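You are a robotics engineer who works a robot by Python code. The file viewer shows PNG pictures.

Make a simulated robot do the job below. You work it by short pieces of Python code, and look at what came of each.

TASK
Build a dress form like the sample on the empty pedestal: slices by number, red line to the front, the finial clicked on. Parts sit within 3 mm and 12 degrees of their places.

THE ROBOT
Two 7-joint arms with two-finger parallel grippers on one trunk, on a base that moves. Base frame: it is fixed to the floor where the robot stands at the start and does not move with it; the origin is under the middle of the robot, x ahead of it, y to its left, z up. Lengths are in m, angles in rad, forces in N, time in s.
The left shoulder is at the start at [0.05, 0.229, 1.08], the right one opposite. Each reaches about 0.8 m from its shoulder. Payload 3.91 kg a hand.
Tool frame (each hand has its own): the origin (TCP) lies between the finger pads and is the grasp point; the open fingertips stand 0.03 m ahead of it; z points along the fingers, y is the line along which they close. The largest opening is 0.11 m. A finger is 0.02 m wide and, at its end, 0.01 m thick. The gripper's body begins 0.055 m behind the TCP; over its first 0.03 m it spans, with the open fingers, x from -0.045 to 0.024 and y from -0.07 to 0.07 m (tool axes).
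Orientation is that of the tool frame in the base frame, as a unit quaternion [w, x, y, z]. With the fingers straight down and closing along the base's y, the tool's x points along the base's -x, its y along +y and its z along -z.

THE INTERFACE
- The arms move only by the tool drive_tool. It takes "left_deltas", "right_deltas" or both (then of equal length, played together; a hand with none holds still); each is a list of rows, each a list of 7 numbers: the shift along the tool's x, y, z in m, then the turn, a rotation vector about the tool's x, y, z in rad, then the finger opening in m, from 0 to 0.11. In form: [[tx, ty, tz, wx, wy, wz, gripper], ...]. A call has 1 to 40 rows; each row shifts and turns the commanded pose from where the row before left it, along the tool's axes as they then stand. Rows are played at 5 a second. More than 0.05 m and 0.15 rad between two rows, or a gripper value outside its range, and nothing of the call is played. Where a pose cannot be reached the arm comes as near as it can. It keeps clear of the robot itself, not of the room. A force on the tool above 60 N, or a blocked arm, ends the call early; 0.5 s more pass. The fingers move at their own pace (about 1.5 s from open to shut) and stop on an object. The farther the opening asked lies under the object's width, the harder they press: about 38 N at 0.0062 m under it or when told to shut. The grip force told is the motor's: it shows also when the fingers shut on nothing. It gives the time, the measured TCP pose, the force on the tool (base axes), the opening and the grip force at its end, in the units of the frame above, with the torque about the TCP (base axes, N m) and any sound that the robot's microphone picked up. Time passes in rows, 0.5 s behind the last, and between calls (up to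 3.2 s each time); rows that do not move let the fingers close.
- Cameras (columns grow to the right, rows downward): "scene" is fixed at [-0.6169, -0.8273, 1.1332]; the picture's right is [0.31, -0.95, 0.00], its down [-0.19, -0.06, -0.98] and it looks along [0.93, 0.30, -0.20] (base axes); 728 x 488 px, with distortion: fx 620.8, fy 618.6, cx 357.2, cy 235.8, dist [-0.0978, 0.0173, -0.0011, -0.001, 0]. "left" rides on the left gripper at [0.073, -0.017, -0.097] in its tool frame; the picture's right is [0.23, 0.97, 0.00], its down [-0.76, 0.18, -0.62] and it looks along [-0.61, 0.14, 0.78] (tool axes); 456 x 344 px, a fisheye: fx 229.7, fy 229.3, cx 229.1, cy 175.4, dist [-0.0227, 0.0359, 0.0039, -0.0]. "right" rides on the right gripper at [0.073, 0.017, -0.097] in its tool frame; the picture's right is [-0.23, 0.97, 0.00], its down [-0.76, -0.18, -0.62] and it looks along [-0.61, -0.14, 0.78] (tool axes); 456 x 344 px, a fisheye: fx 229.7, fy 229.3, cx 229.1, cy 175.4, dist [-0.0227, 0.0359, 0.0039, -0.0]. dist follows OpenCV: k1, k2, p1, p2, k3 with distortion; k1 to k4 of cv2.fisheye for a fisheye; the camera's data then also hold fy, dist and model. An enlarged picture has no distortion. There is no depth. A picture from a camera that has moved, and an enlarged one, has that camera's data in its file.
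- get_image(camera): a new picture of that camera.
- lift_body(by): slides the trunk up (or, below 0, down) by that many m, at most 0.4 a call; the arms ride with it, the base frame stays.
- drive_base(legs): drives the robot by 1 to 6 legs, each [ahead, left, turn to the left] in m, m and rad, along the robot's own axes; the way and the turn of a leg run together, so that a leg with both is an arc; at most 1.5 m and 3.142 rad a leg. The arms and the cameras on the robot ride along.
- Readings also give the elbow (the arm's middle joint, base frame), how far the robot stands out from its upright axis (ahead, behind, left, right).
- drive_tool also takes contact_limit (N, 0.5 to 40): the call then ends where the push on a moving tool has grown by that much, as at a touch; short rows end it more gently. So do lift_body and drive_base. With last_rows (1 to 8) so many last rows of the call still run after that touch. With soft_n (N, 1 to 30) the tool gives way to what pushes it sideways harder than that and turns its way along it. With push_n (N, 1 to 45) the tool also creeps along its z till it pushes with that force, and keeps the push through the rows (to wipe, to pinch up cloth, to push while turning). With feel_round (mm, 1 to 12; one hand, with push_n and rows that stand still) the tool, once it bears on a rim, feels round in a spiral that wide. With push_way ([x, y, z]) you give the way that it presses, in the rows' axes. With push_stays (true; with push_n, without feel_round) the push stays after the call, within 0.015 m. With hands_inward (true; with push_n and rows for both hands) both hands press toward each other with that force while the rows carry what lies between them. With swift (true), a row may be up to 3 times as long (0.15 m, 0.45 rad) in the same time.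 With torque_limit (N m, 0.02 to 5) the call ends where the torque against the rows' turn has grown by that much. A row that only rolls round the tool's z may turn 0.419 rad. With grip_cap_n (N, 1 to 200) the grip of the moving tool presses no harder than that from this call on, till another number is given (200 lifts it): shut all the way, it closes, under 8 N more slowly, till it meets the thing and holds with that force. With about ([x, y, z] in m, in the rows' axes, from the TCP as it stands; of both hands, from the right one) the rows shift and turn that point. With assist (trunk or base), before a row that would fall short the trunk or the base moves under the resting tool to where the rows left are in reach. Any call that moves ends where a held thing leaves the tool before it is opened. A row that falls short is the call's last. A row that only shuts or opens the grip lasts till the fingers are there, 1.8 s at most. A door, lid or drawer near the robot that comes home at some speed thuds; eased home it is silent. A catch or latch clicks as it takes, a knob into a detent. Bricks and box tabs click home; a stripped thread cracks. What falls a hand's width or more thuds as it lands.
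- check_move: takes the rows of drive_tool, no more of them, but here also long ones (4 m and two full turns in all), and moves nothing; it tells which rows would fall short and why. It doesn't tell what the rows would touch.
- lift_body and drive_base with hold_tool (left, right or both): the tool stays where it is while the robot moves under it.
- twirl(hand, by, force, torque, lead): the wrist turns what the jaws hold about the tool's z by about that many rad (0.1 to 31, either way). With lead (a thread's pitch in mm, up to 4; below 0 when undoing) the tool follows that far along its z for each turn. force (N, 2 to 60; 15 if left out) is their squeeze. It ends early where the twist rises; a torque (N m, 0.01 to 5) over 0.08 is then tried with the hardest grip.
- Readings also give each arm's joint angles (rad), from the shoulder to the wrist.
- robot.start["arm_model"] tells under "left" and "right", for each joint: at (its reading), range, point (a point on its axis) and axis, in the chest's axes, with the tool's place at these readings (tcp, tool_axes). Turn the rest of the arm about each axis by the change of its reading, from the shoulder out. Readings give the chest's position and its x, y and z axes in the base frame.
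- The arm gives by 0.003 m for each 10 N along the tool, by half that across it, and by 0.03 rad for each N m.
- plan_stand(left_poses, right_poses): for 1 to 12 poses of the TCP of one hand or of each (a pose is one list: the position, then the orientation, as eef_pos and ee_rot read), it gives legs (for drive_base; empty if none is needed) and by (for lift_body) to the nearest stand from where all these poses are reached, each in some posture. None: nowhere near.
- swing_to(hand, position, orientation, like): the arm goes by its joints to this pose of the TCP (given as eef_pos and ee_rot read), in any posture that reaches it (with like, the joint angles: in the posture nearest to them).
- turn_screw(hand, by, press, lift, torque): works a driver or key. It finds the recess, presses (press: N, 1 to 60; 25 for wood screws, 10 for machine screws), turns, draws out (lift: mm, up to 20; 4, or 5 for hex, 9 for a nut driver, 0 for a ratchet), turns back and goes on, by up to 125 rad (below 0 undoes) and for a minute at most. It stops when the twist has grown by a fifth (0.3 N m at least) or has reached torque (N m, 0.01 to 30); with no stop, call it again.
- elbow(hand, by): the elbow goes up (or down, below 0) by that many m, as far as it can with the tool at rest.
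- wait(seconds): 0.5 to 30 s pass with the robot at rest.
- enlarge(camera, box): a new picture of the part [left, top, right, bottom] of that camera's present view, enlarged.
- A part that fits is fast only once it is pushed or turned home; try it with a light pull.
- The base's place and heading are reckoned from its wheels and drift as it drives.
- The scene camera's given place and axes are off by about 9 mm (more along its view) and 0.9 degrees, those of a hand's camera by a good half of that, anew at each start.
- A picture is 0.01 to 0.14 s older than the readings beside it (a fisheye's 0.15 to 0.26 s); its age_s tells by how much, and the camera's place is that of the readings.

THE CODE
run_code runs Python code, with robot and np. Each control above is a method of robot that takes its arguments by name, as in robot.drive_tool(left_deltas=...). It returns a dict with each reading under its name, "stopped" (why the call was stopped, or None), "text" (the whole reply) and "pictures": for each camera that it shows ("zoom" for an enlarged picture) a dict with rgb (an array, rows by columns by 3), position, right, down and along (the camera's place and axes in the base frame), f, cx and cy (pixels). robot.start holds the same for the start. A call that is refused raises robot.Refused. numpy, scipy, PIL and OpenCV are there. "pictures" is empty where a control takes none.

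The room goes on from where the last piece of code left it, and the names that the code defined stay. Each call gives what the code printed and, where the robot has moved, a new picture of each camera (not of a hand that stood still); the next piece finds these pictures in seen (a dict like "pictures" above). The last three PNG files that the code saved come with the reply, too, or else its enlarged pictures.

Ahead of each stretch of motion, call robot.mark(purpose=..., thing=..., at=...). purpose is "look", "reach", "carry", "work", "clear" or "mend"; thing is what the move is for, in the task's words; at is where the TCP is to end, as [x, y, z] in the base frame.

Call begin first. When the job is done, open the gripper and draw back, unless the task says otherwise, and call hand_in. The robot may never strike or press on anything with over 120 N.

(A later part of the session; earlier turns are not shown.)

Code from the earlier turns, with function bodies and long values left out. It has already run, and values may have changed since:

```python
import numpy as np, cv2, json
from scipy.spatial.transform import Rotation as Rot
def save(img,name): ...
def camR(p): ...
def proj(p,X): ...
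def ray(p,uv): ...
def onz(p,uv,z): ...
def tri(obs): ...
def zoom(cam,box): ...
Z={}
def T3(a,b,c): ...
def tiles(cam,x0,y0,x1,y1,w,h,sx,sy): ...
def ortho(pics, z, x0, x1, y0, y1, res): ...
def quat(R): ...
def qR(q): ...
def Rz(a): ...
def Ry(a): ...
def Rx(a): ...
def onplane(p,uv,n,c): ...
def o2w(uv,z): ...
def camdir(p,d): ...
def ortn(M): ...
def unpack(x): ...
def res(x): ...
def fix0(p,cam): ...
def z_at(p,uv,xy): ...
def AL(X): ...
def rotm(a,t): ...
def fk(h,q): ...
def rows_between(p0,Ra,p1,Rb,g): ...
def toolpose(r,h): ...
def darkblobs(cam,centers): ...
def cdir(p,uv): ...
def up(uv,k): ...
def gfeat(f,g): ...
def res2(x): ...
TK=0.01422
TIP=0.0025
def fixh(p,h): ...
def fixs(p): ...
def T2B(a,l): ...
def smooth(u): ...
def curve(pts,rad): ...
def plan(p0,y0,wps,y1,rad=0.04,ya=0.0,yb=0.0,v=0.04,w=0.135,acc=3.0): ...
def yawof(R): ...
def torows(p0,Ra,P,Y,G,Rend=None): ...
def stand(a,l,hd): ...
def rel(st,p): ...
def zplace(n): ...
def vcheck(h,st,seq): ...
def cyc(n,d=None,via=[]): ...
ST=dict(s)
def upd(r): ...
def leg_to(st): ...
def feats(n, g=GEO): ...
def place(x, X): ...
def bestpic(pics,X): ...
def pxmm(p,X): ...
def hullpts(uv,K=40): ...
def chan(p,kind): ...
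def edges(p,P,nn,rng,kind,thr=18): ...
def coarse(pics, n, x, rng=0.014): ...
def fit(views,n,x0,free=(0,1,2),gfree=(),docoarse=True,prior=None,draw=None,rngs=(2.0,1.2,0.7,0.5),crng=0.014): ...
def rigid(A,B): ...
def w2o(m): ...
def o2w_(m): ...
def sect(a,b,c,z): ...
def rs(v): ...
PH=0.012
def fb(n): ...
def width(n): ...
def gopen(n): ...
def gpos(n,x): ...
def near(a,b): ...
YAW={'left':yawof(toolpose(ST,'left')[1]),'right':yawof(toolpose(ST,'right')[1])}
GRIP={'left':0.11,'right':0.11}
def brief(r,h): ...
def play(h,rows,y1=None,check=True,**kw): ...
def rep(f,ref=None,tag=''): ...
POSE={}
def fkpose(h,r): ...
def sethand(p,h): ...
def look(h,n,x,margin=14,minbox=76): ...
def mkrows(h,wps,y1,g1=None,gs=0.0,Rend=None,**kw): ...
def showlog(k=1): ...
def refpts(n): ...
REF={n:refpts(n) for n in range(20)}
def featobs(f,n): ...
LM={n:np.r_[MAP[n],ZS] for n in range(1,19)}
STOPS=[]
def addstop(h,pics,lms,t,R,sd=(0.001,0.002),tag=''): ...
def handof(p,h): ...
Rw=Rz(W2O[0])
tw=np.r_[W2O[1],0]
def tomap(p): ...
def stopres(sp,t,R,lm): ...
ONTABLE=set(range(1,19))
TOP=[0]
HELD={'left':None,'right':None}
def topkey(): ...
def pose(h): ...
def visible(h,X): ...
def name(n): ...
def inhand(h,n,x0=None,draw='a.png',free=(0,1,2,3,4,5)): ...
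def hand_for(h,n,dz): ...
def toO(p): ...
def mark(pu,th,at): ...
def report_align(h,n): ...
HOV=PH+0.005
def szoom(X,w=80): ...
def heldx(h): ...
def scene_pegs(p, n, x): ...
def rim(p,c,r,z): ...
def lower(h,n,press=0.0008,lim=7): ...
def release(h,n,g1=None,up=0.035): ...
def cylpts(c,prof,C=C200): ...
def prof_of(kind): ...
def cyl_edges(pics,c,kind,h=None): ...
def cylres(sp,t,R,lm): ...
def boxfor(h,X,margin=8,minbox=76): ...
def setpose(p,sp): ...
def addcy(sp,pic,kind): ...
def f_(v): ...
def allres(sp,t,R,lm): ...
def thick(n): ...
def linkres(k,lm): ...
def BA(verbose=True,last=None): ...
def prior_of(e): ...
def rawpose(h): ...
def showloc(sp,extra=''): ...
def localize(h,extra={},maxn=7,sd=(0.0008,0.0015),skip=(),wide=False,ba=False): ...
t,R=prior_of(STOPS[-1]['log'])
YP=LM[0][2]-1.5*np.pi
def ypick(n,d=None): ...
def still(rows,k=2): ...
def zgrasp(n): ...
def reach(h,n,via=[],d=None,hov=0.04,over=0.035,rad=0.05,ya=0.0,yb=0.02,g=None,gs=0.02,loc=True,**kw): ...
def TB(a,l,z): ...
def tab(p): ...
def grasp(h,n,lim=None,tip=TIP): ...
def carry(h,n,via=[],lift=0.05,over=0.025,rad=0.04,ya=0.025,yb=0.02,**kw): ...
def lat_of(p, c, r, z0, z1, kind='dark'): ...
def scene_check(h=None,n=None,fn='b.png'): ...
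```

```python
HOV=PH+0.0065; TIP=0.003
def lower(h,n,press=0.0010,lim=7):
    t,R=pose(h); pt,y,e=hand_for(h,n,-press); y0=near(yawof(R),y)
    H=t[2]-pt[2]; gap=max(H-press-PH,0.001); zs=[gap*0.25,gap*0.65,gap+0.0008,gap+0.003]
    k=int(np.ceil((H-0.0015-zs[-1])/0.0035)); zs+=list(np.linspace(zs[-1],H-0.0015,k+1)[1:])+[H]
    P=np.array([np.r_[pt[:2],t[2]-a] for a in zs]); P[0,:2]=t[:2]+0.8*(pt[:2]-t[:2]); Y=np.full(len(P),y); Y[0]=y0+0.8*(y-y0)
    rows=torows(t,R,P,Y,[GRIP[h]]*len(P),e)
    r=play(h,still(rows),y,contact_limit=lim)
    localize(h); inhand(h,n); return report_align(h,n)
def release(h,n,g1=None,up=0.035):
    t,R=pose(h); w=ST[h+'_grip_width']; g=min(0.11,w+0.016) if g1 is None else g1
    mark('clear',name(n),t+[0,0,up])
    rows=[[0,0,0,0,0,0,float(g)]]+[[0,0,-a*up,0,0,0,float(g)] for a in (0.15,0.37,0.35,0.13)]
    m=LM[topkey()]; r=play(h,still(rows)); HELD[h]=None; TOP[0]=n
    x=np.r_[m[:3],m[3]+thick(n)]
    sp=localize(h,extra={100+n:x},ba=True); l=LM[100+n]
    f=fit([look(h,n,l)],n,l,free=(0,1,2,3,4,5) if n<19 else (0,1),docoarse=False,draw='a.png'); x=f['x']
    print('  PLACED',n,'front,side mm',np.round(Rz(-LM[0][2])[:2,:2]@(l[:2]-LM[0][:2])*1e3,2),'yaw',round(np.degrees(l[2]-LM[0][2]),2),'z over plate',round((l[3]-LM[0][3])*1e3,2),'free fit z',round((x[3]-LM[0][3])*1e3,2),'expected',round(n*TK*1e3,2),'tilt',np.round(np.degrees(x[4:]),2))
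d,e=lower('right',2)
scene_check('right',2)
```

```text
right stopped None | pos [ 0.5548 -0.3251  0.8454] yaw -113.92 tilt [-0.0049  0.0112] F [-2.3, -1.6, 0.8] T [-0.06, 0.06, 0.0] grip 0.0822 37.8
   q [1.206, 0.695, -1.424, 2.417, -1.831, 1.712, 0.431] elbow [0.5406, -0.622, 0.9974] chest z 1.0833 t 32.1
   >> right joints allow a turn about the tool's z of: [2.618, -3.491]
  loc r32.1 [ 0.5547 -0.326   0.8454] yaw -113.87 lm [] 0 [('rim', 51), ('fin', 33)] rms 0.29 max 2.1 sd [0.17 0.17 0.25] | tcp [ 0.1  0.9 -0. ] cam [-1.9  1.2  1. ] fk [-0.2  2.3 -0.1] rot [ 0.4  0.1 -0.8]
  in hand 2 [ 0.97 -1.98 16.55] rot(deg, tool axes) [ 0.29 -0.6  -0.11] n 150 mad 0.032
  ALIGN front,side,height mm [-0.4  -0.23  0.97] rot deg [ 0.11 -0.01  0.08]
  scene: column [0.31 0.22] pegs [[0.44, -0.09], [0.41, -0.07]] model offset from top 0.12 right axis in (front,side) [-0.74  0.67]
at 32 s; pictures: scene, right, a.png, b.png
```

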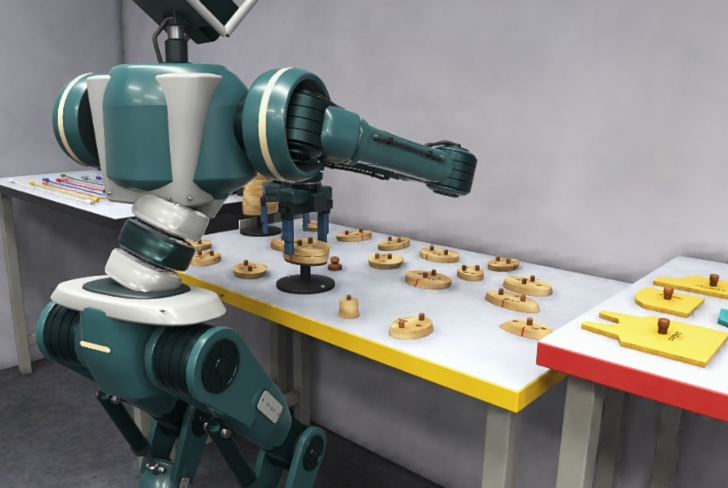

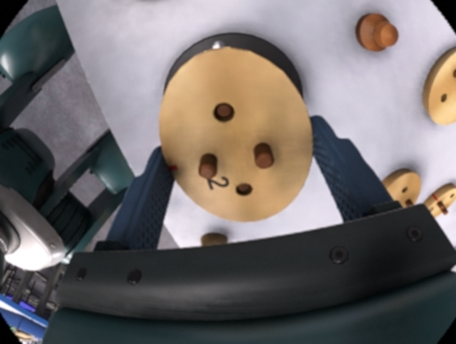

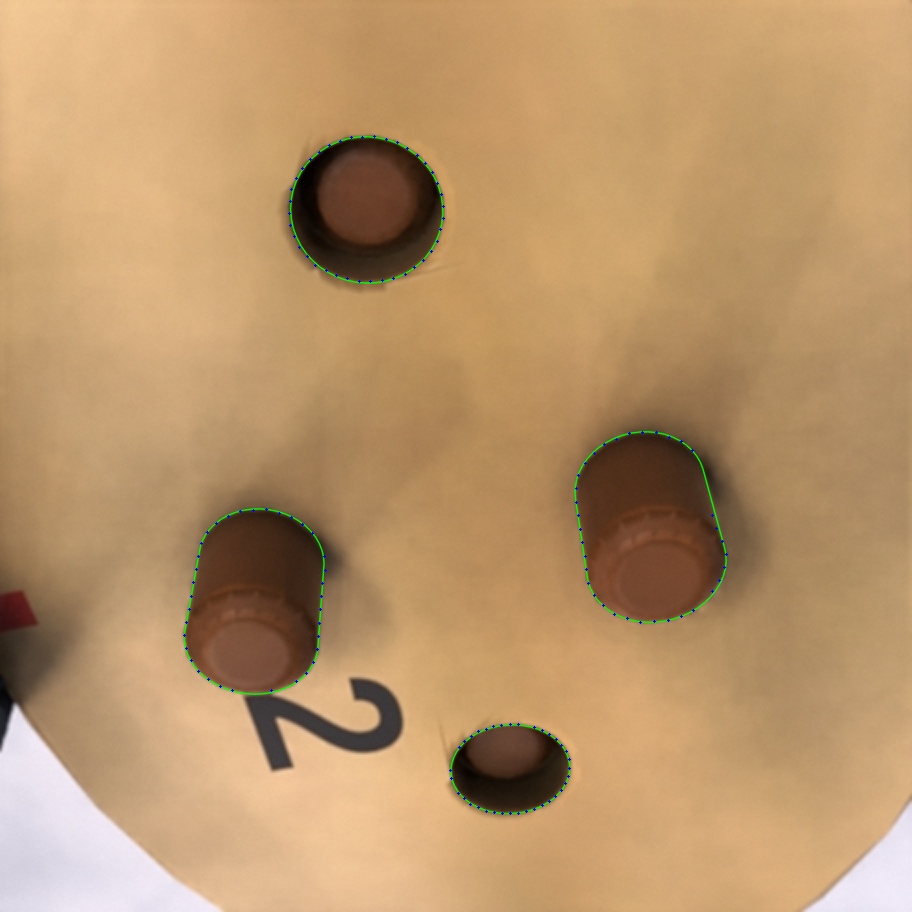

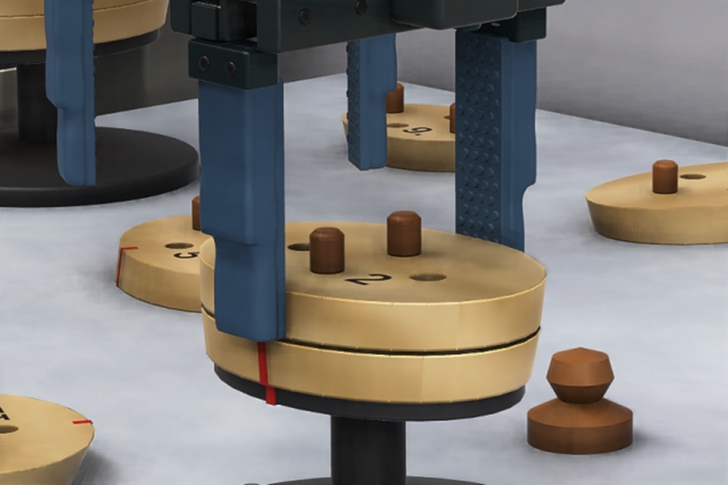

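```python
def seat(h,dz): return play(h,[[0,0,dz*0.6,0,0,0,GRIP[h]],[0,0,dz*0.4,0,0,0,GRIP[h]]],contact_limit=5)
seat('right',0.002)
release('right',2,g1=gopen(3))
t,R=pose('right')
reach('right',3,via=[t+[0.01,0,0.015]],over=0.03)
```

```text
right stopped stopped in row 2 (right hand): the force on the tool changed by as much as was asked; the commanded pose now lies on the row's line, as far along as the tool got | pos [ 0.5539 -0.326   0.8439] yaw -113.83 tilt [-0.0039  0.0023] F [-1.0, -3.8, 0.5] T [-0.03, 0.05, 0.0] grip 0.0822 38.0
   q [1.204, 0.693, -1.428, 2.414, -1.834, 1.714, 0.431] elbow [0.5411, -0.6235, 0.995] chest z 1.0833 t 33.3
   >> right joints allow a turn about the tool's z of: [2.618, -3.491]
   >> stopped in row 2 (right hand): the force on the tool changed by as much as was asked; the commanded pose now lies on the row's line, as far along as the tool got
right stopped None | pos [ 0.5543 -0.3242  0.8787] yaw -113.83 tilt [-0.005   0.0039] F [0.0, 1.2, 0.2] T [0.01, 0.0, -0.01] grip 0.1033 0.0
   q [1.272, 0.677, -1.349, 2.429, -1.707, 1.763, 0.463] elbow [0.5451, -0.618, 1.0116] chest z 1.0833 t 35.7
   >> right joints allow a turn about the tool's z of: [2.443, -3.491]
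  BA rms 0.35 med 0.17 slice top z 0.7535 plate z 0.7996
  loc r35.7 [ 0.5546 -0.3245  0.8786] yaw -113.8 lm [8, 12, 102] 11 [('rim', 53), ('fin', 35)] rms 0.27 max 1.6 sd [0.1  0.07 0.16] | tcp [-0.3  0.3  0.1] cam [-1.3  1.7  0.9] fk [ 0.5  1.6 -0.4] rot [-1.3  0.4 -1.7]
  PLACED 2 front,side mm [-0.24 -0.66] yaw 0.18 z over plate 28.1 free fit z 27.91 expected 28.44 tilt [ 0.13 -0.2 ]
rows 14
right stopped None | pos [ 0.8904 -0.5419  0.8122] yaw -125.74 tilt [-0.001   0.0063] F [0.1, 0.3, -0.7] T [-0.03, 0.02, 0.01] grip 0.1033 0.0
   q [1.347, 0.452, -1.319, 0.703, -1.813, 1.51, -0.812] elbow [0.5907, -0.5657, 1.0238] chest z 1.0833 t 39.0
   >> right joints allow a turn about the tool's z of: [3.84, -2.094]
  BA rms 0.35 med 0.17 slice top z 0.7535 plate z 0.7997
  loc r39.0 [ 0.8903 -0.5415  0.8126] yaw -125.72 lm [3, 12] 8 [] rms 0.48 max 1.3 sd [0.08 0.12 0.18] | tcp [ 0.1 -0.4 -0.4] cam [-1.6  1.1  2.4] fk [0.3 1.7 0.2] rot [0.4 0.5 0.1]
  hover error mm [ 0.7 -1.1  0.3] -0.07
at 39 s; pictures: scene, right, a.png
```

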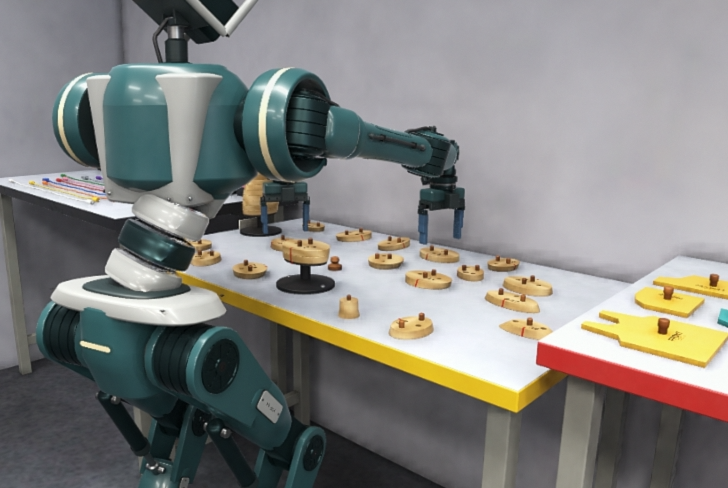

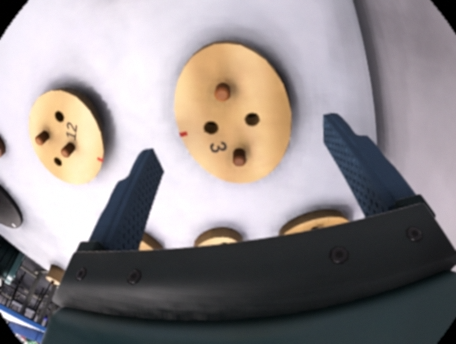

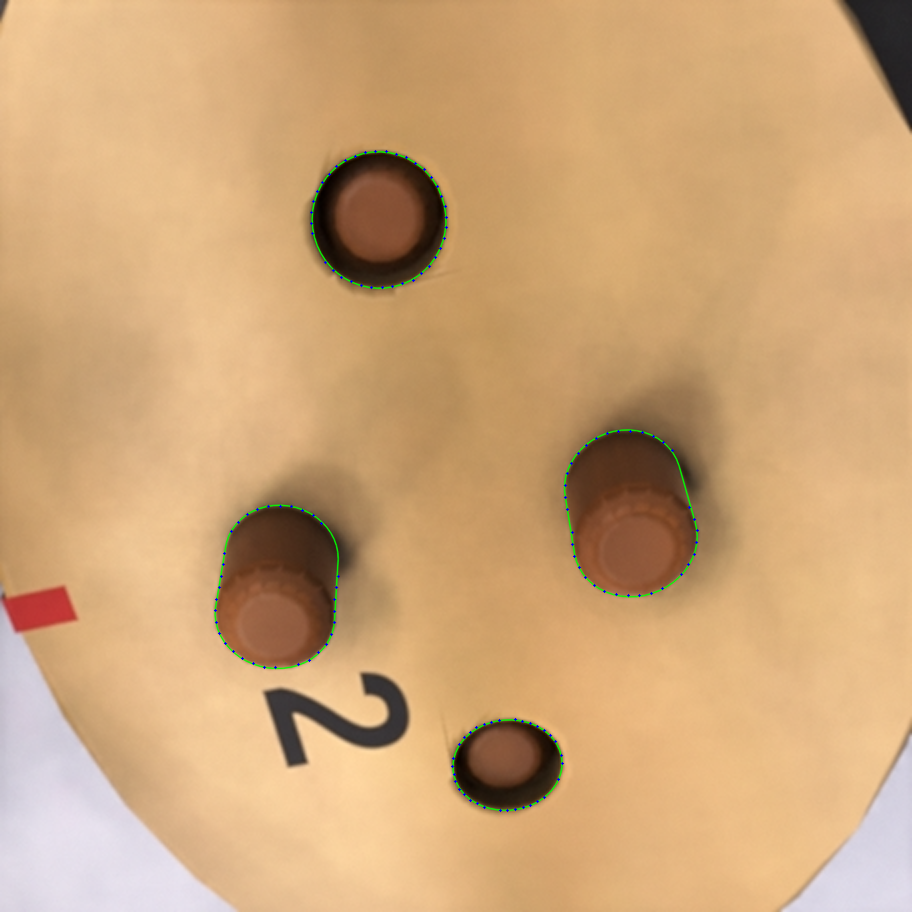

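```python
TK=0.0141
CMD={h:None for h in ('left','right')}
CMD['right']=pose('right')
_play=play
def play(h,rows,y1=None,check=True,**kw):
    if CMD[h] is None: CMD[h]=pose(h)
    r=_play(h,rows,y1,check,**kw); t,R=CMD[h]
    for w in rows: t=t+R@np.array(w[:3]); R=R@Rot.from_rotvec(w[3:6]).as_matrix()
    CMD[h]=(t,R) if not r['stopped'] else None
    return r
def cmderr(h):
    if CMD[h] is None: print('  cmd unknown'); return
    t,R=pose(h); print('  actual-cmd mm',np.round((t-CMD[h][0])*1e3,1),'mrad',np.round(Rot.from_matrix(R@CMD[h][1].T).as_rotvec()*1e3,1))
grasp('right',3); cmderr('right')
d,e=carry('right',3,lift=0.07,over=0.03); cmderr('right')
scene_check('right',3)
```

```text
right stopped None | pos [ 0.8884 -0.5406  0.7725] yaw -125.74 tilt [ 0.0027 -0.0009] F [0.0, -0.2, 0.2] T [-0.03, 0.0, -0.03] grip 0.0822 38.0
   q [1.292, 0.407, -1.332, 0.618, -1.82, 1.436, -0.848] elbow [0.5955, -0.5482, 1.0065] chest z 1.0833 t 41.4
   >> right joints allow a turn about the tool's z of: [3.84, -2.094]
  in hand 3 [ 0.08 -2.07 17.71] rot(deg, tool axes) [-0.01 -0.27 -0.04] n 130 mad 0.046
  actual-cmd mm [-0.9  1.2  0.4] mrad [ 0.7  2.3 -0. ]
rows 15
right stopped None | pos [ 0.5559 -0.3246  0.8777] yaw -113.92 tilt [-0.0049  0.0039] F [1.0, 0.4, -1.4] T [-0.01, 0.0, -0.01] grip 0.0822 37.9
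   q [1.335, 0.686, -1.41, 2.424, -1.688, 1.71, 0.464] elbow [0.5526, -0.6226, 1.0278] chest z 1.0833 t 44.9
   >> right joints allow a turn about the tool's z of: [2.618, -3.491]
  loc r44.9 [ 0.5558 -0.3247  0.8781] yaw -113.86 lm [8, 12] 8 [('rim', 48), ('fin', 34)] rms 0.24 max 1.4 sd [0.15 0.09 0.26] | tcp [ 0.1  0.1 -0.4] cam [-1.6 -0.   1. ] fk [ 0.3  2.1 -0.2] rot [ 0.3 -0.3 -0.9]
  in hand 3 [ 0.15 -2.15 17.85] rot(deg, tool axes) [-0.03 -0.14 -0.05] n 140 mad 0.045
  ALIGN front,side,height mm [-0.68 -0.1  18.41] rot deg [-0.1   0.21 -0.1 ]
  actual-cmd mm [-0.1  0.9  1.4] mrad [-1.1 -0.6 -1.9]
  scene: column [0.96 0.22] pegs [[1.0, -0.1], [nan, nan]] model offset from top 0.41 right axis in (front,side) [-0.74  0.67]
at 45 s; pictures: scene, right, a.png, b.png
```

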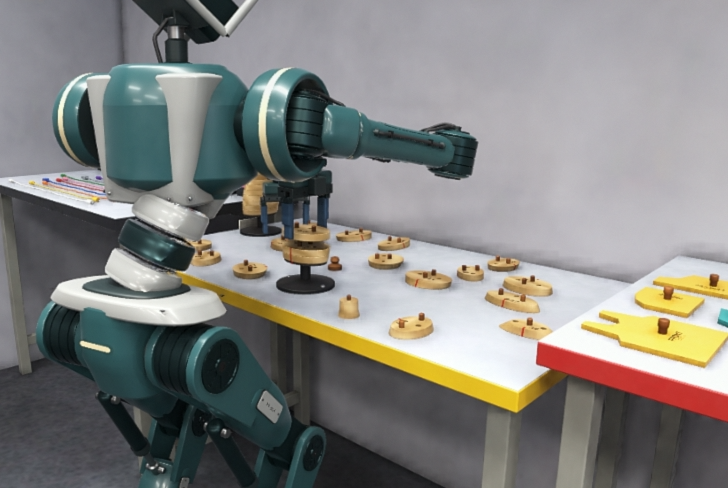

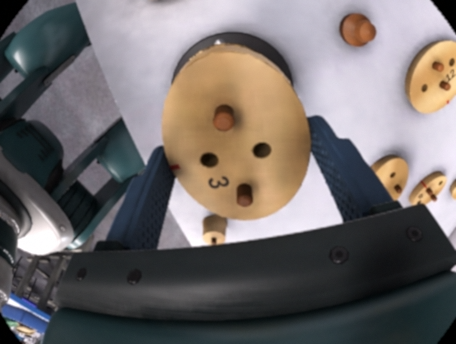

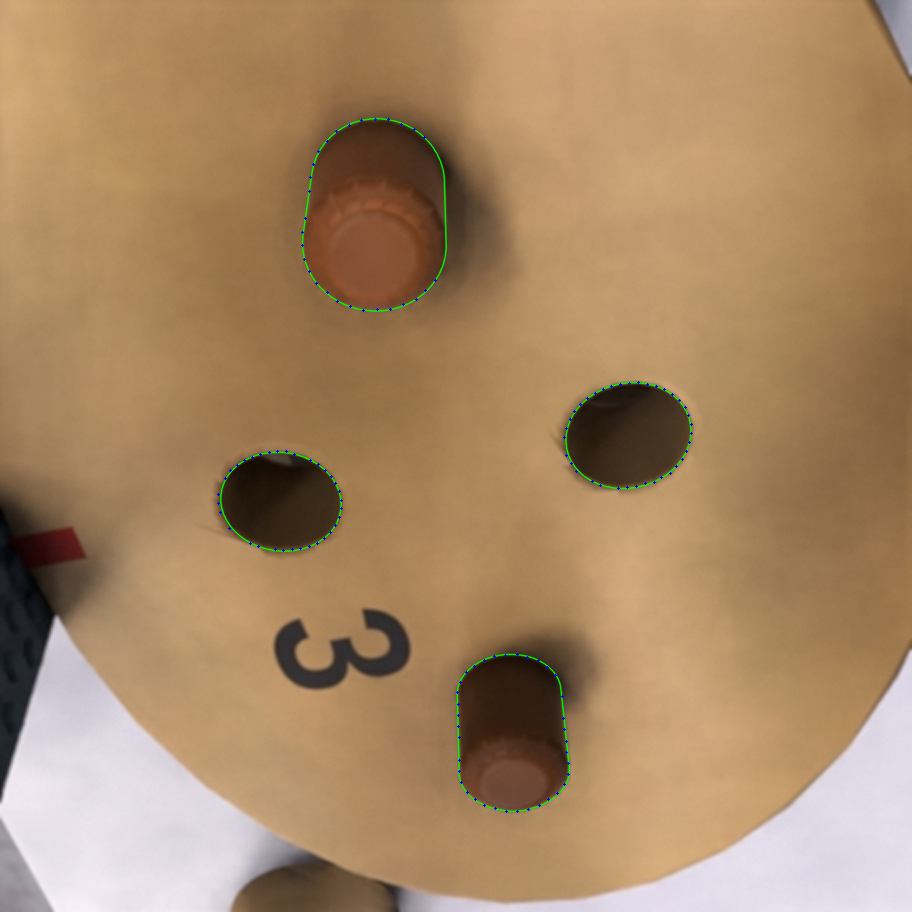

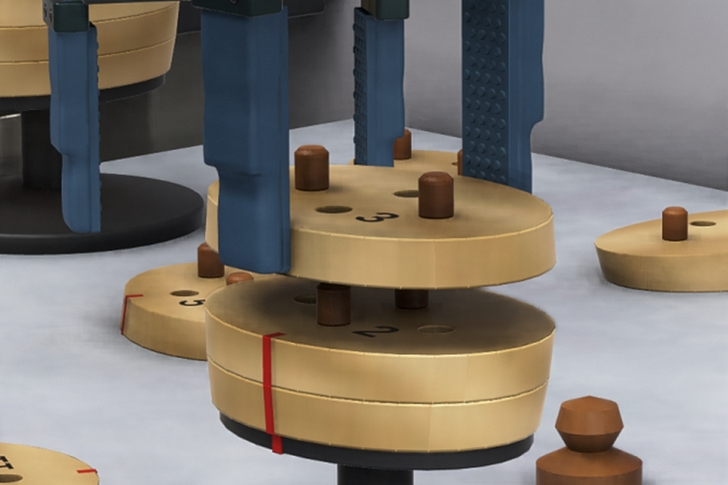

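```python
d,e=lower('right',3,press=0.0022); cmderr('right')
scene_check('right',3)
```

```text
right stopped stopped in row 9 (right hand): the force on the tool changed by as much as was asked; the commanded pose now lies on the row's line, as far along as the tool got | pos [ 0.5557 -0.3248  0.8597] yaw -113.92 tilt [-0.0022  0.0034] F [-0.9, 0.0, 0.9] T [-0.02, 0.06, 0.01] grip 0.0822 37.5
   q [1.295, 0.691, -1.45, 2.419, -1.758, 1.689, 0.454] elbow [0.5476, -0.6226, 1.0183] chest z 1.0832 t 47.3
   >> right joints allow a turn about the tool's z of: [2.618, -3.491]
   >> stopped in row 9 (right hand): the force on the tool changed by as much as was asked; the commanded pose now lies on the row's line, as far along as the tool got
  loc r47.3 [ 0.5552 -0.3244  0.8594] yaw -113.86 lm [14] 2 [('rim', 52), ('fin', 39)] rms 0.24 max 0.9 sd [0.18 0.11 0.24] | tcp [ 0.5 -0.4  0.3] cam [-0.8 -0.6  0.3] fk [ 0.3  1.6 -0. ] rot [-0.5 -0.2 -1.3]
  in hand 3 [ 0.2  -2.12 17.82] rot(deg, tool axes) [-0.   -0.28 -0.05] n 143 mad 0.03
  ALIGN front,side,height mm [-0.02 -0.11 -0.25] rot deg [ 0.06  0.11 -0.1 ]
  cmd unknown
  scene: column [0.95 0.23] pegs [[1.09, -0.1], [nan, nan]] model offset from top -0.09 right axis in (front,side) [-0.74  0.67]
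at 47 s; pictures: scene, right, a.png, b.png
```

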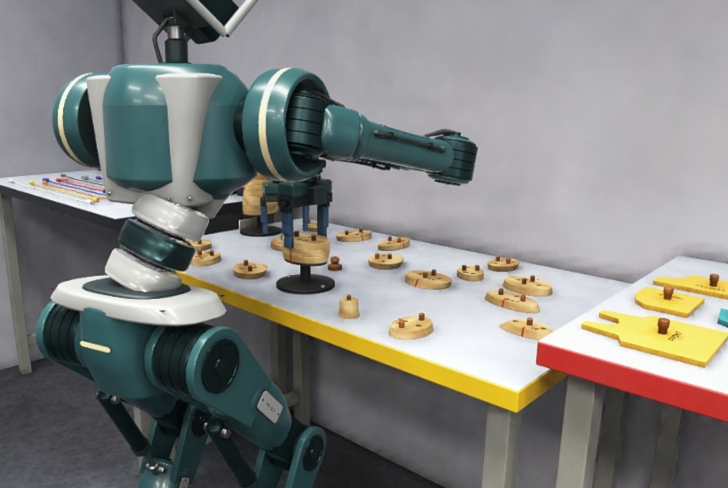

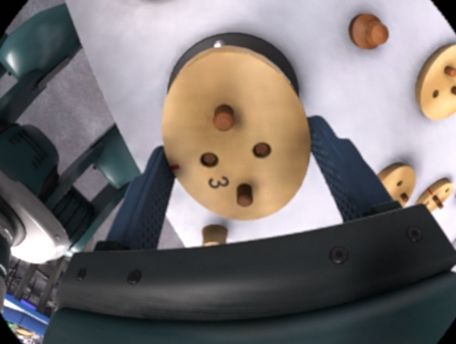

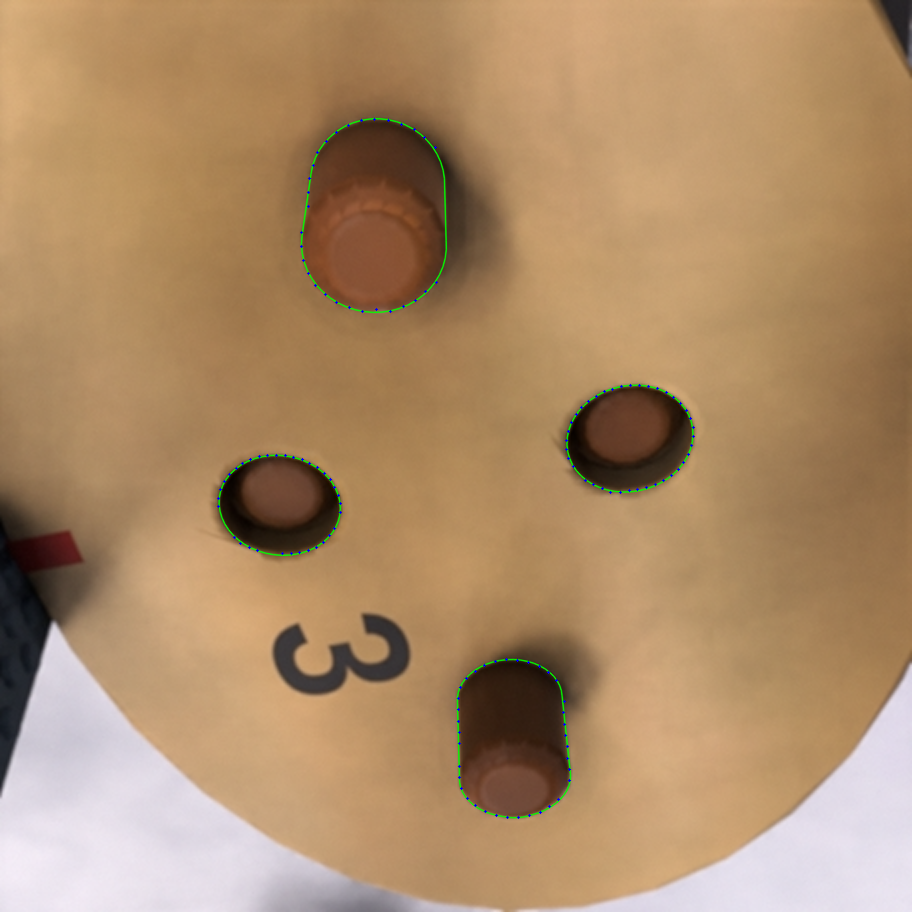

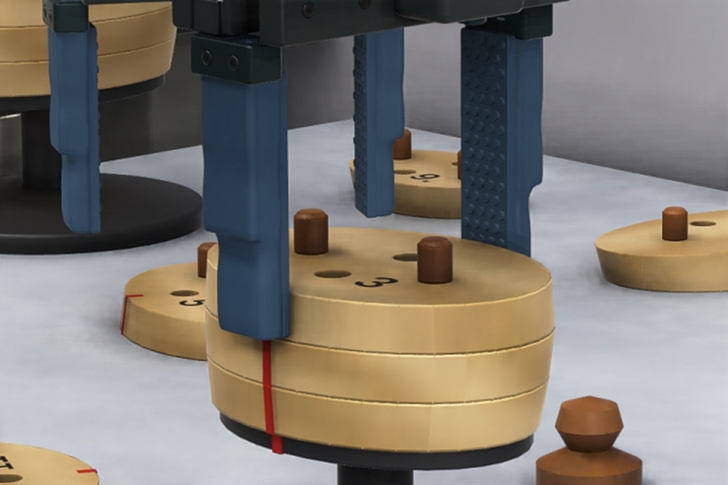

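```python
release('right',3,g1=gopen(4)); cmderr('right')
t,R=pose('right')
reach('right',4,via=[t+[0.008,-0.004,0.012]],over=0.03,d=187.5,ya=0.02); cmderr('right')
```

```text
right stopped None | pos [ 0.5548 -0.3242  0.895 ] yaw -113.92 tilt [-0.0049  0.0039] F [-0.5, 0.0, 0.0] T [0.0, -0.02, -0.04] grip 0.1011 0.1
   q [1.365, 0.679, -1.37, 2.428, -1.627, 1.737, 0.476] elbow [0.5516, -0.6226, 1.0373] chest z 1.0833 t 49.3
   >> right joints allow a turn about the tool's z of: [2.443, -3.491]
  BA rms 0.33 med 0.16 slice top z 0.7535 plate z 0.7997
  loc r49.3 [ 0.5553 -0.3242  0.8946] yaw -113.85 lm [8, 12, 103] 11 [('rim', 55), ('fin', 40)] rms 0.27 max 1.2 sd [0.09 0.06 0.13] | tcp [-0.5  0.   0.4] cam [-2.  -0.3  2.7] fk [ 0.   1.2 -0.6] rot [-1.9  0.2 -0.1]
  PLACED 3 front,side mm [-0.18 -0.7 ] yaw 0.07 z over plate 41.95 free fit z 41.9 expected 42.3 tilt [-0.05 -0.18]
  actual-cmd mm [0.2 0.3 0.2] mrad [ 0.3 -1.5  0.2]
rows 29
right stopped None | pos [ 0.6921 -0.7696  0.812 ] yaw -301.59 tilt [-0.0017 -0.001 ] F [-0.8, -0.5, 0.0] T [-0.01, -0.01, 0.01] grip 0.1011 0.0
   q [1.143, 1.258, -1.258, 1.26, -1.665, 1.442, 2.011] elbow [0.3976, -0.7126, 1.0424] chest z 1.0844 t 55.6
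   >> right joints allow a turn about the tool's z of: [0.873, -4.887]
  BA rms 0.33 med 0.16 slice top z 0.7535 plate z 0.7997
  loc r55.6 [ 0.6924 -0.7687  0.8123] yaw 58.48 lm [4, 17] 8 [] rms 0.31 max 0.9 sd [0.11 0.09 0.12] | tcp [-0.3 -0.9 -0.3] cam [1.2 0.2 1.4] fk [-0.3 -0.3 -0.3] rot [-0.   0.2  0.4]
  hover error mm [-0.9 -0.1 -0.1] -0.07
  actual-cmd mm [-0.5  0.3  0.2] mrad [ 0.4 -0.4 -0.9]
at 56 s; pictures: scene, right, a.png
```

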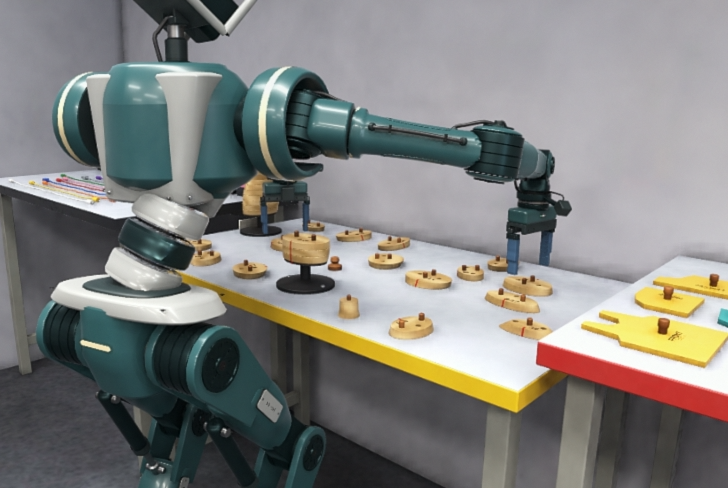

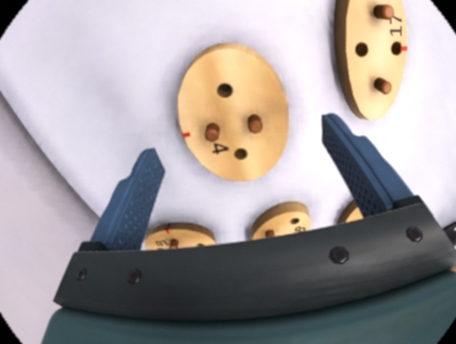

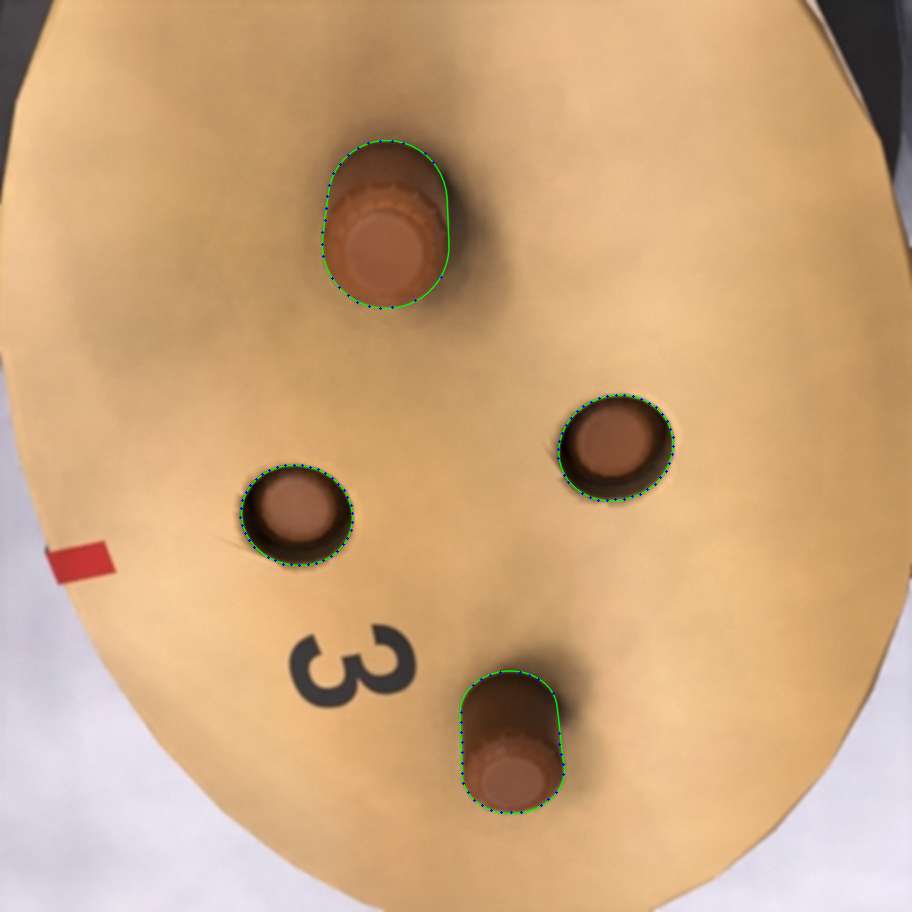

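```python
TK=0.0140
_grasp=grasp
def grasp(h,n,**kw):
    CMD[h]=pose(h); _grasp(h,n,**kw)
    if CMD[h] is not None:
        t,R=pose(h); POSE[h]=((ST['t'],),(0.7*CMD[h][0]+0.3*t,ortn(0.7*CMD[h][1]+0.3*R)))
def dbg(h): cmderr(h)
grasp('right',4)
d,e=carry('right',4,lift=0.09,over=0.03,yb=0.035); cmderr('right')
scene_check('right',4)
```

```text
right stopped None | pos [ 0.693  -0.7702  0.771 ] yaw -301.43 tilt [-0.001   0.0017] F [0.1, -0.4, -0.3] T [-0.02, -0.03, 0.04] grip 0.0801 38.1
   q [1.134, 1.225, -1.361, 1.206, -1.635, 1.33, 1.995] elbow [0.4041, -0.7125, 1.0361] chest z 1.0824 t 58.1
   >> right joints allow a turn about the tool's z of: [0.873, -4.887]
  in hand 4 [-0.24 -1.93 17.89] rot(deg, tool axes) [-0.08 -0.23  0.13] n 146 mad 0.042
rows 29
right stopped None | pos [ 0.5556 -0.3254  0.8914] yaw -113.67 tilt [0.0034 0.0094] F [0.1, 0.6, -0.1] T [-0.02, -0.01, 0.01] grip 0.0799 37.1
   q [1.351, 0.686, -1.365, 2.426, -1.634, 1.731, 0.464] elbow [0.5495, -0.6244, 1.0308] chest z 1.0826 t 64.4
   >> right joints allow a turn about the tool's z of: [2.443, -3.491]
  loc r64.4 [ 0.555  -0.3248  0.8917] yaw -113.74 lm [8, 12, 14] 10 [('rim', 50), ('fin', 39)] rms 0.28 max 1.2 sd [0.15 0.1  0.22] | tcp [ 0.6 -0.6 -0.3] cam [-2.1 -0.4  1.3] fk [ 0.7 -0.5 -0.6] rot [0.9 0.4 0.2]
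  in hand 4 [-0.23 -1.9  17.83] rot(deg, tool axes) [ 0.12 -0.37  0.16] n 146 mad 0.041
  ALIGN front,side,height mm [-0.19  0.84 18.26] rot deg [-0.1  -0.36 -0.07]
  actual-cmd mm [-0.3 -1.3 -0.5] mrad [ 4.8  1.1 -0.1]
  scene: column [1.19 0.25] pegs [[1.49, -0.1], [1.46, -0.1]] model offset from top 0.79 right axis in (front,side) [-0.74  0.67]
at 64 s; pictures: scene, right, a.png, b.png
```

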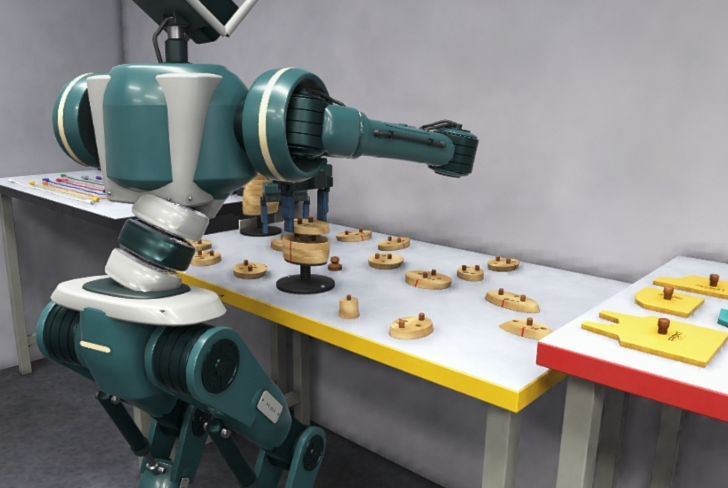

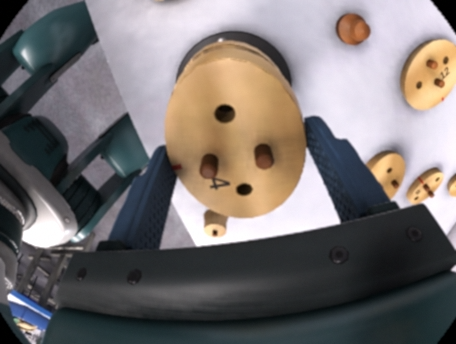

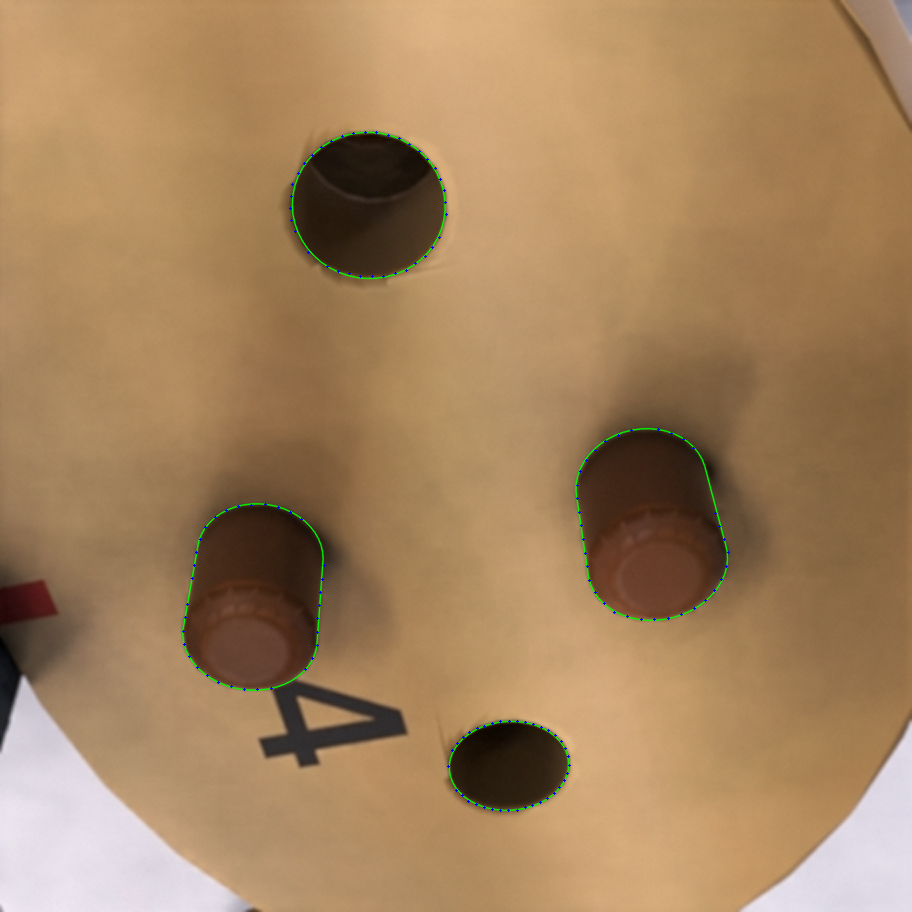

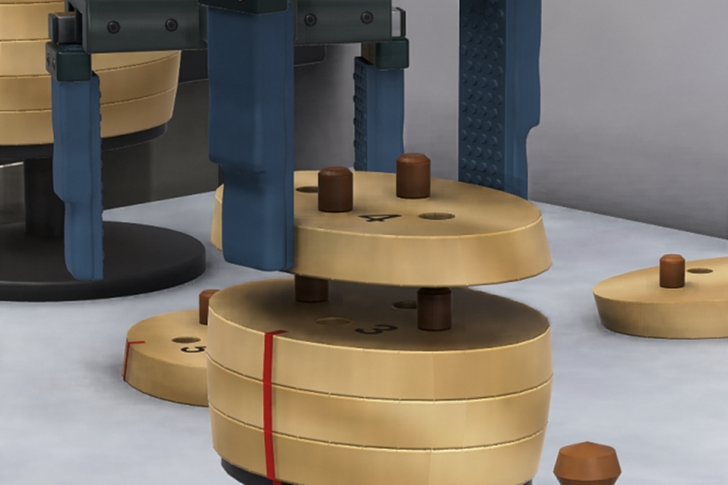

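```python
def lower(h,n,press=0.002,lim=6,wc=0.3):
    t,R=pose(h)
    if CMD[h] is not None and np.linalg.norm(CMD[h][0]-t)<0.003: t,R=(1-wc)*t+wc*CMD[h][0],ortn((1-wc)*R+wc*CMD[h][1])
    pt,y,e=hand_for(h,n,-press); y0=near(yawof(R),y)
    H=t[2]-pt[2]; gap=max(H-press-PH,0.001); zs=[gap*0.3,gap*0.7,gap+0.0005,gap+0.003]
    k=int(np.ceil((H-0.003-zs[-1])/0.0035)); zs+=list(np.linspace(zs[-1],H-0.003,k+1)[1:])+[H-0.0012,H]
    P=np.array([np.r_[pt[:2],t[2]-a] for a in zs]); P[0,:2]=t[:2]+0.8*(pt[:2]-t[:2]); Y=np.full(len(P),y); Y[0]=y0+0.8*(y-y0)
    rows=torows(t,R,P,Y,[GRIP[h]]*len(P),e)
    r=play(h,still(rows,1),y,contact_limit=lim)
    localize(h); inhand(h,n); return report_align(h,n)
d,e=lower('right',4)
scene_check('right',4)
```

```text
right stopped stopped in row 10 (right hand): the force on the tool changed by as much as was asked; the commanded pose now lies on the row's line, as far along as the tool got | pos [ 0.5557 -0.3237  0.873 ] yaw -113.83 tilt [-0.0011  0.0017] F [0.4, -0.4, 1.6] T [-0.01, 0.03, -0.02] grip 0.0799 36.9
   q [1.314, 0.681, -1.408, 2.421, -1.705, 1.717, 0.461] elbow [0.5494, -0.6229, 1.0224] chest z 1.0826 t 67.3
   >> right joints allow a turn about the tool's z of: [2.618, -3.491]
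   >> stopped in row 10 (right hand): the force on the tool changed by as much as was asked; the commanded pose now lies on the row's line, as far along as the tool got
  loc r67.3 [ 0.5554 -0.3233  0.8733] yaw -113.79 lm [14] 2 [('rim', 58), ('fin', 40)] rms 0.22 max 0.8 sd [0.2  0.12 0.24] | tcp [ 0.3 -0.4 -0.3] cam [-2.  -0.   1.5] fk [ 0.3 -0.9 -0.3] rot [ 0.2  0.  -0.5]
  in hand 4 [-0.27 -1.91 17.91] rot(deg, tool axes) [ 0.13 -0.36  0.16] n 148 mad 0.036
  ALIGN front,side,height mm [ 0.01 -0.46 -0.23] rot deg [ 0.27 -0.12 -0.12]
  scene: column [1.19 0.24] pegs [[1.4, -0.09], [1.39, -0.09]] model offset from top -0.34 right axis in (front,side) [-0.74  0.67]
at 67 s; pictures: scene, right, a.png, b.png
```

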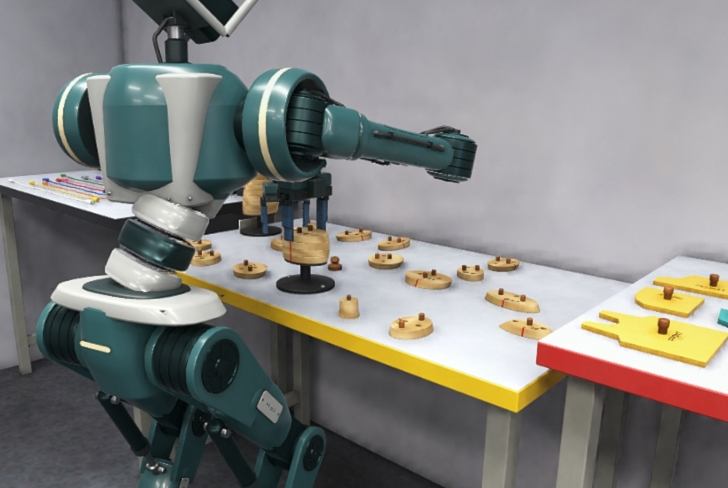

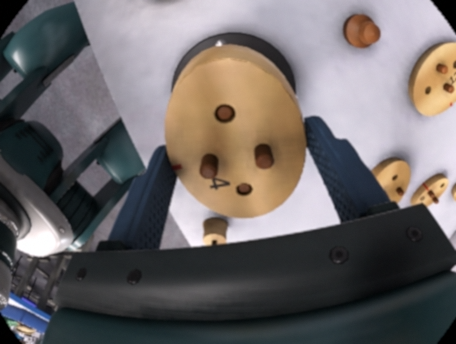

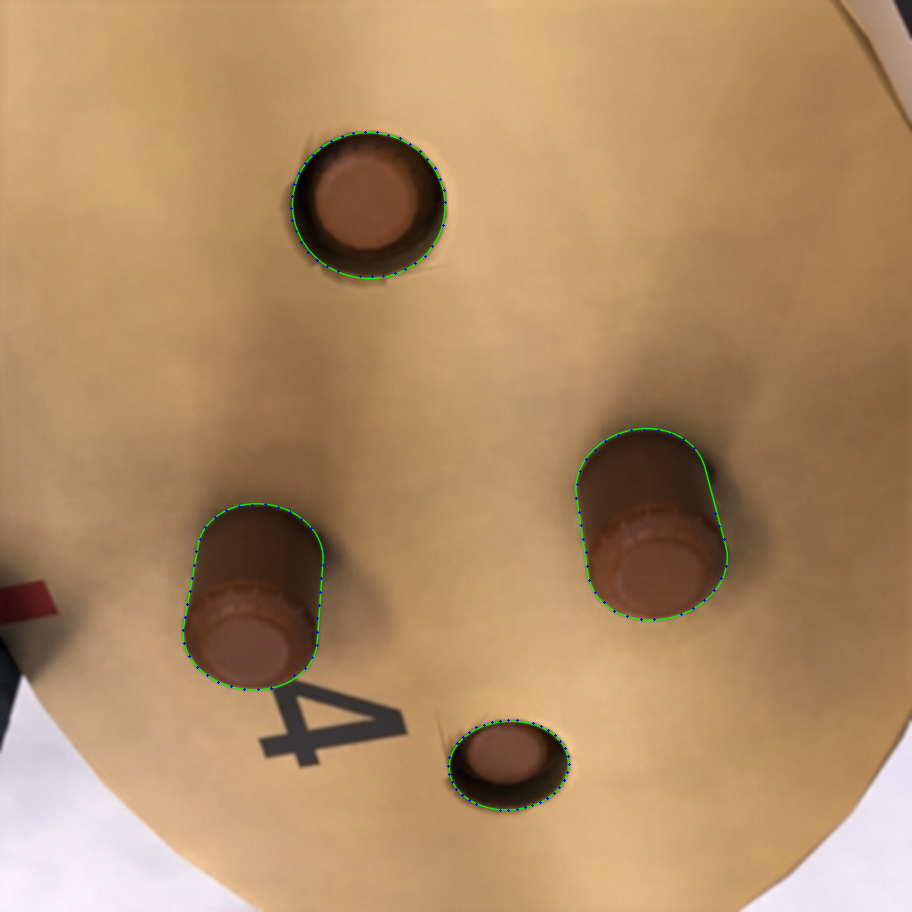

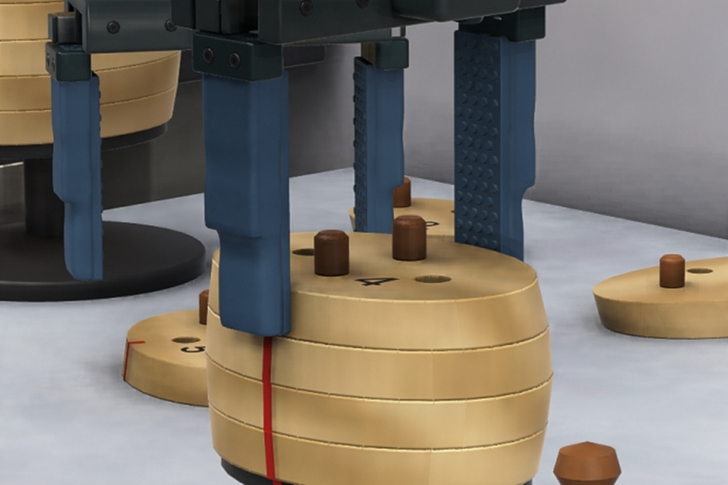

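```python
release('right',4); cmderr('right')
def torobot(p,st):
    q=dict(p); A=Rz(-st[2]); q['position']=A@(p['position']-[st[0],st[1],0]); q['right'],q['down'],q['along']=camR(p)@A.T; return q
stW=o2w_(np.array([0.297,-0.1853,-0.097])); pa=torobot(fixs(Z['s_w']),[0,0.0005,0.002]); pb_=torobot(Z['s_hip'],stW)
X,er=tri([(pa,(86,357)),(pb_,(500,199))]); print('front-right mark',np.round(X,3),er)
print('rear marks',np.round(onz(pb_,[(378,233),(141,188)],X[2]),3))
X2,er=tri([(pa,(90,392)),(pb_,(508,232))]); print('plate lower corner',np.round(X2,3),er)
pl=torobot(fixs(Z['s_low']),[0,0.0005,0.002])
X3,er=tri([(pl,(159,436)),(pb_,(596,432))]); print('thigh label',np.round(X3,3),er)
print('hip axis',np.round(onplane(pb_,[(497,347),(510,265),(545,300),(600,370)],np.array([0,1.,0]),X3[1]),3))
print(np.round(onz(pb_,[(508,232),(490,250),(400,263),(138,210)],X2[2]),3))
```

```text
right stopped None | pos [ 0.5543 -0.3235  0.9097] yaw -113.83 tilt [-0.0011  0.0017] F [0.6, 0.1, 0.3] T [-0.01, -0.01, -0.02] grip 0.0962 0.0
   q [1.388, 0.667, -1.325, 2.424, -1.569, 1.765, 0.489] elbow [0.5574, -0.6173, 1.041] chest z 1.0826 t 69.0
   >> right joints allow a turn about the tool's z of: [2.443, -3.491]
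  BA rms 0.32 med 0.15 slice top z 0.7535 plate z 0.7997
  loc r69.0 [ 0.5546 -0.3233  0.9095] yaw -113.77 lm [8, 12, 104] 12 [('rim', 54), ('fin', 37)] rms 0.29 max 1.1 sd [0.09 0.07 0.13] | tcp [-0.3 -0.2  0.2] cam [-2.5 -0.2  1.4] fk [ 0.5 -1.2 -0.5] rot [-1.1  0.7 -1.6]
  PLACED 4 front,side mm [-0.17 -1.03] yaw -0.03 z over plate 55.81 free fit z 55.91 expected 56.0 tilt [ 0.12 -0.14]
  actual-cmd mm [-0.7 -0.   1.2] mrad [ 1.  -1.6  0.4]
front-right mark [-0.026 -0.119  0.801] [np.float64(0.000526841941377146), np.float64(0.0005268419413772299)]
rear marks [[-0.131 -0.085  0.801]
 [-0.132  0.167  0.801]]
plate lower corner [-0.039 -0.135  0.782] [np.float64(0.001835843051576152), np.float64(0.001835843051575801)]
thigh label [ 0.008 -0.183  0.594] [np.float64(0.002059716042207983), np.float64(0.0020597160422080748)]
hip axis [[-0.121 -0.183  0.724]
 [-0.101 -0.183  0.782]
 [-0.059 -0.183  0.738]
 [ 0.018 -0.183  0.645]]
[[-0.044 -0.139  0.782]
 [-0.083 -0.151  0.782]
 [-0.135 -0.108  0.782]
 [-0.134  0.17   0.782]]
at 69 s; pictures: scene, right, a.png
```

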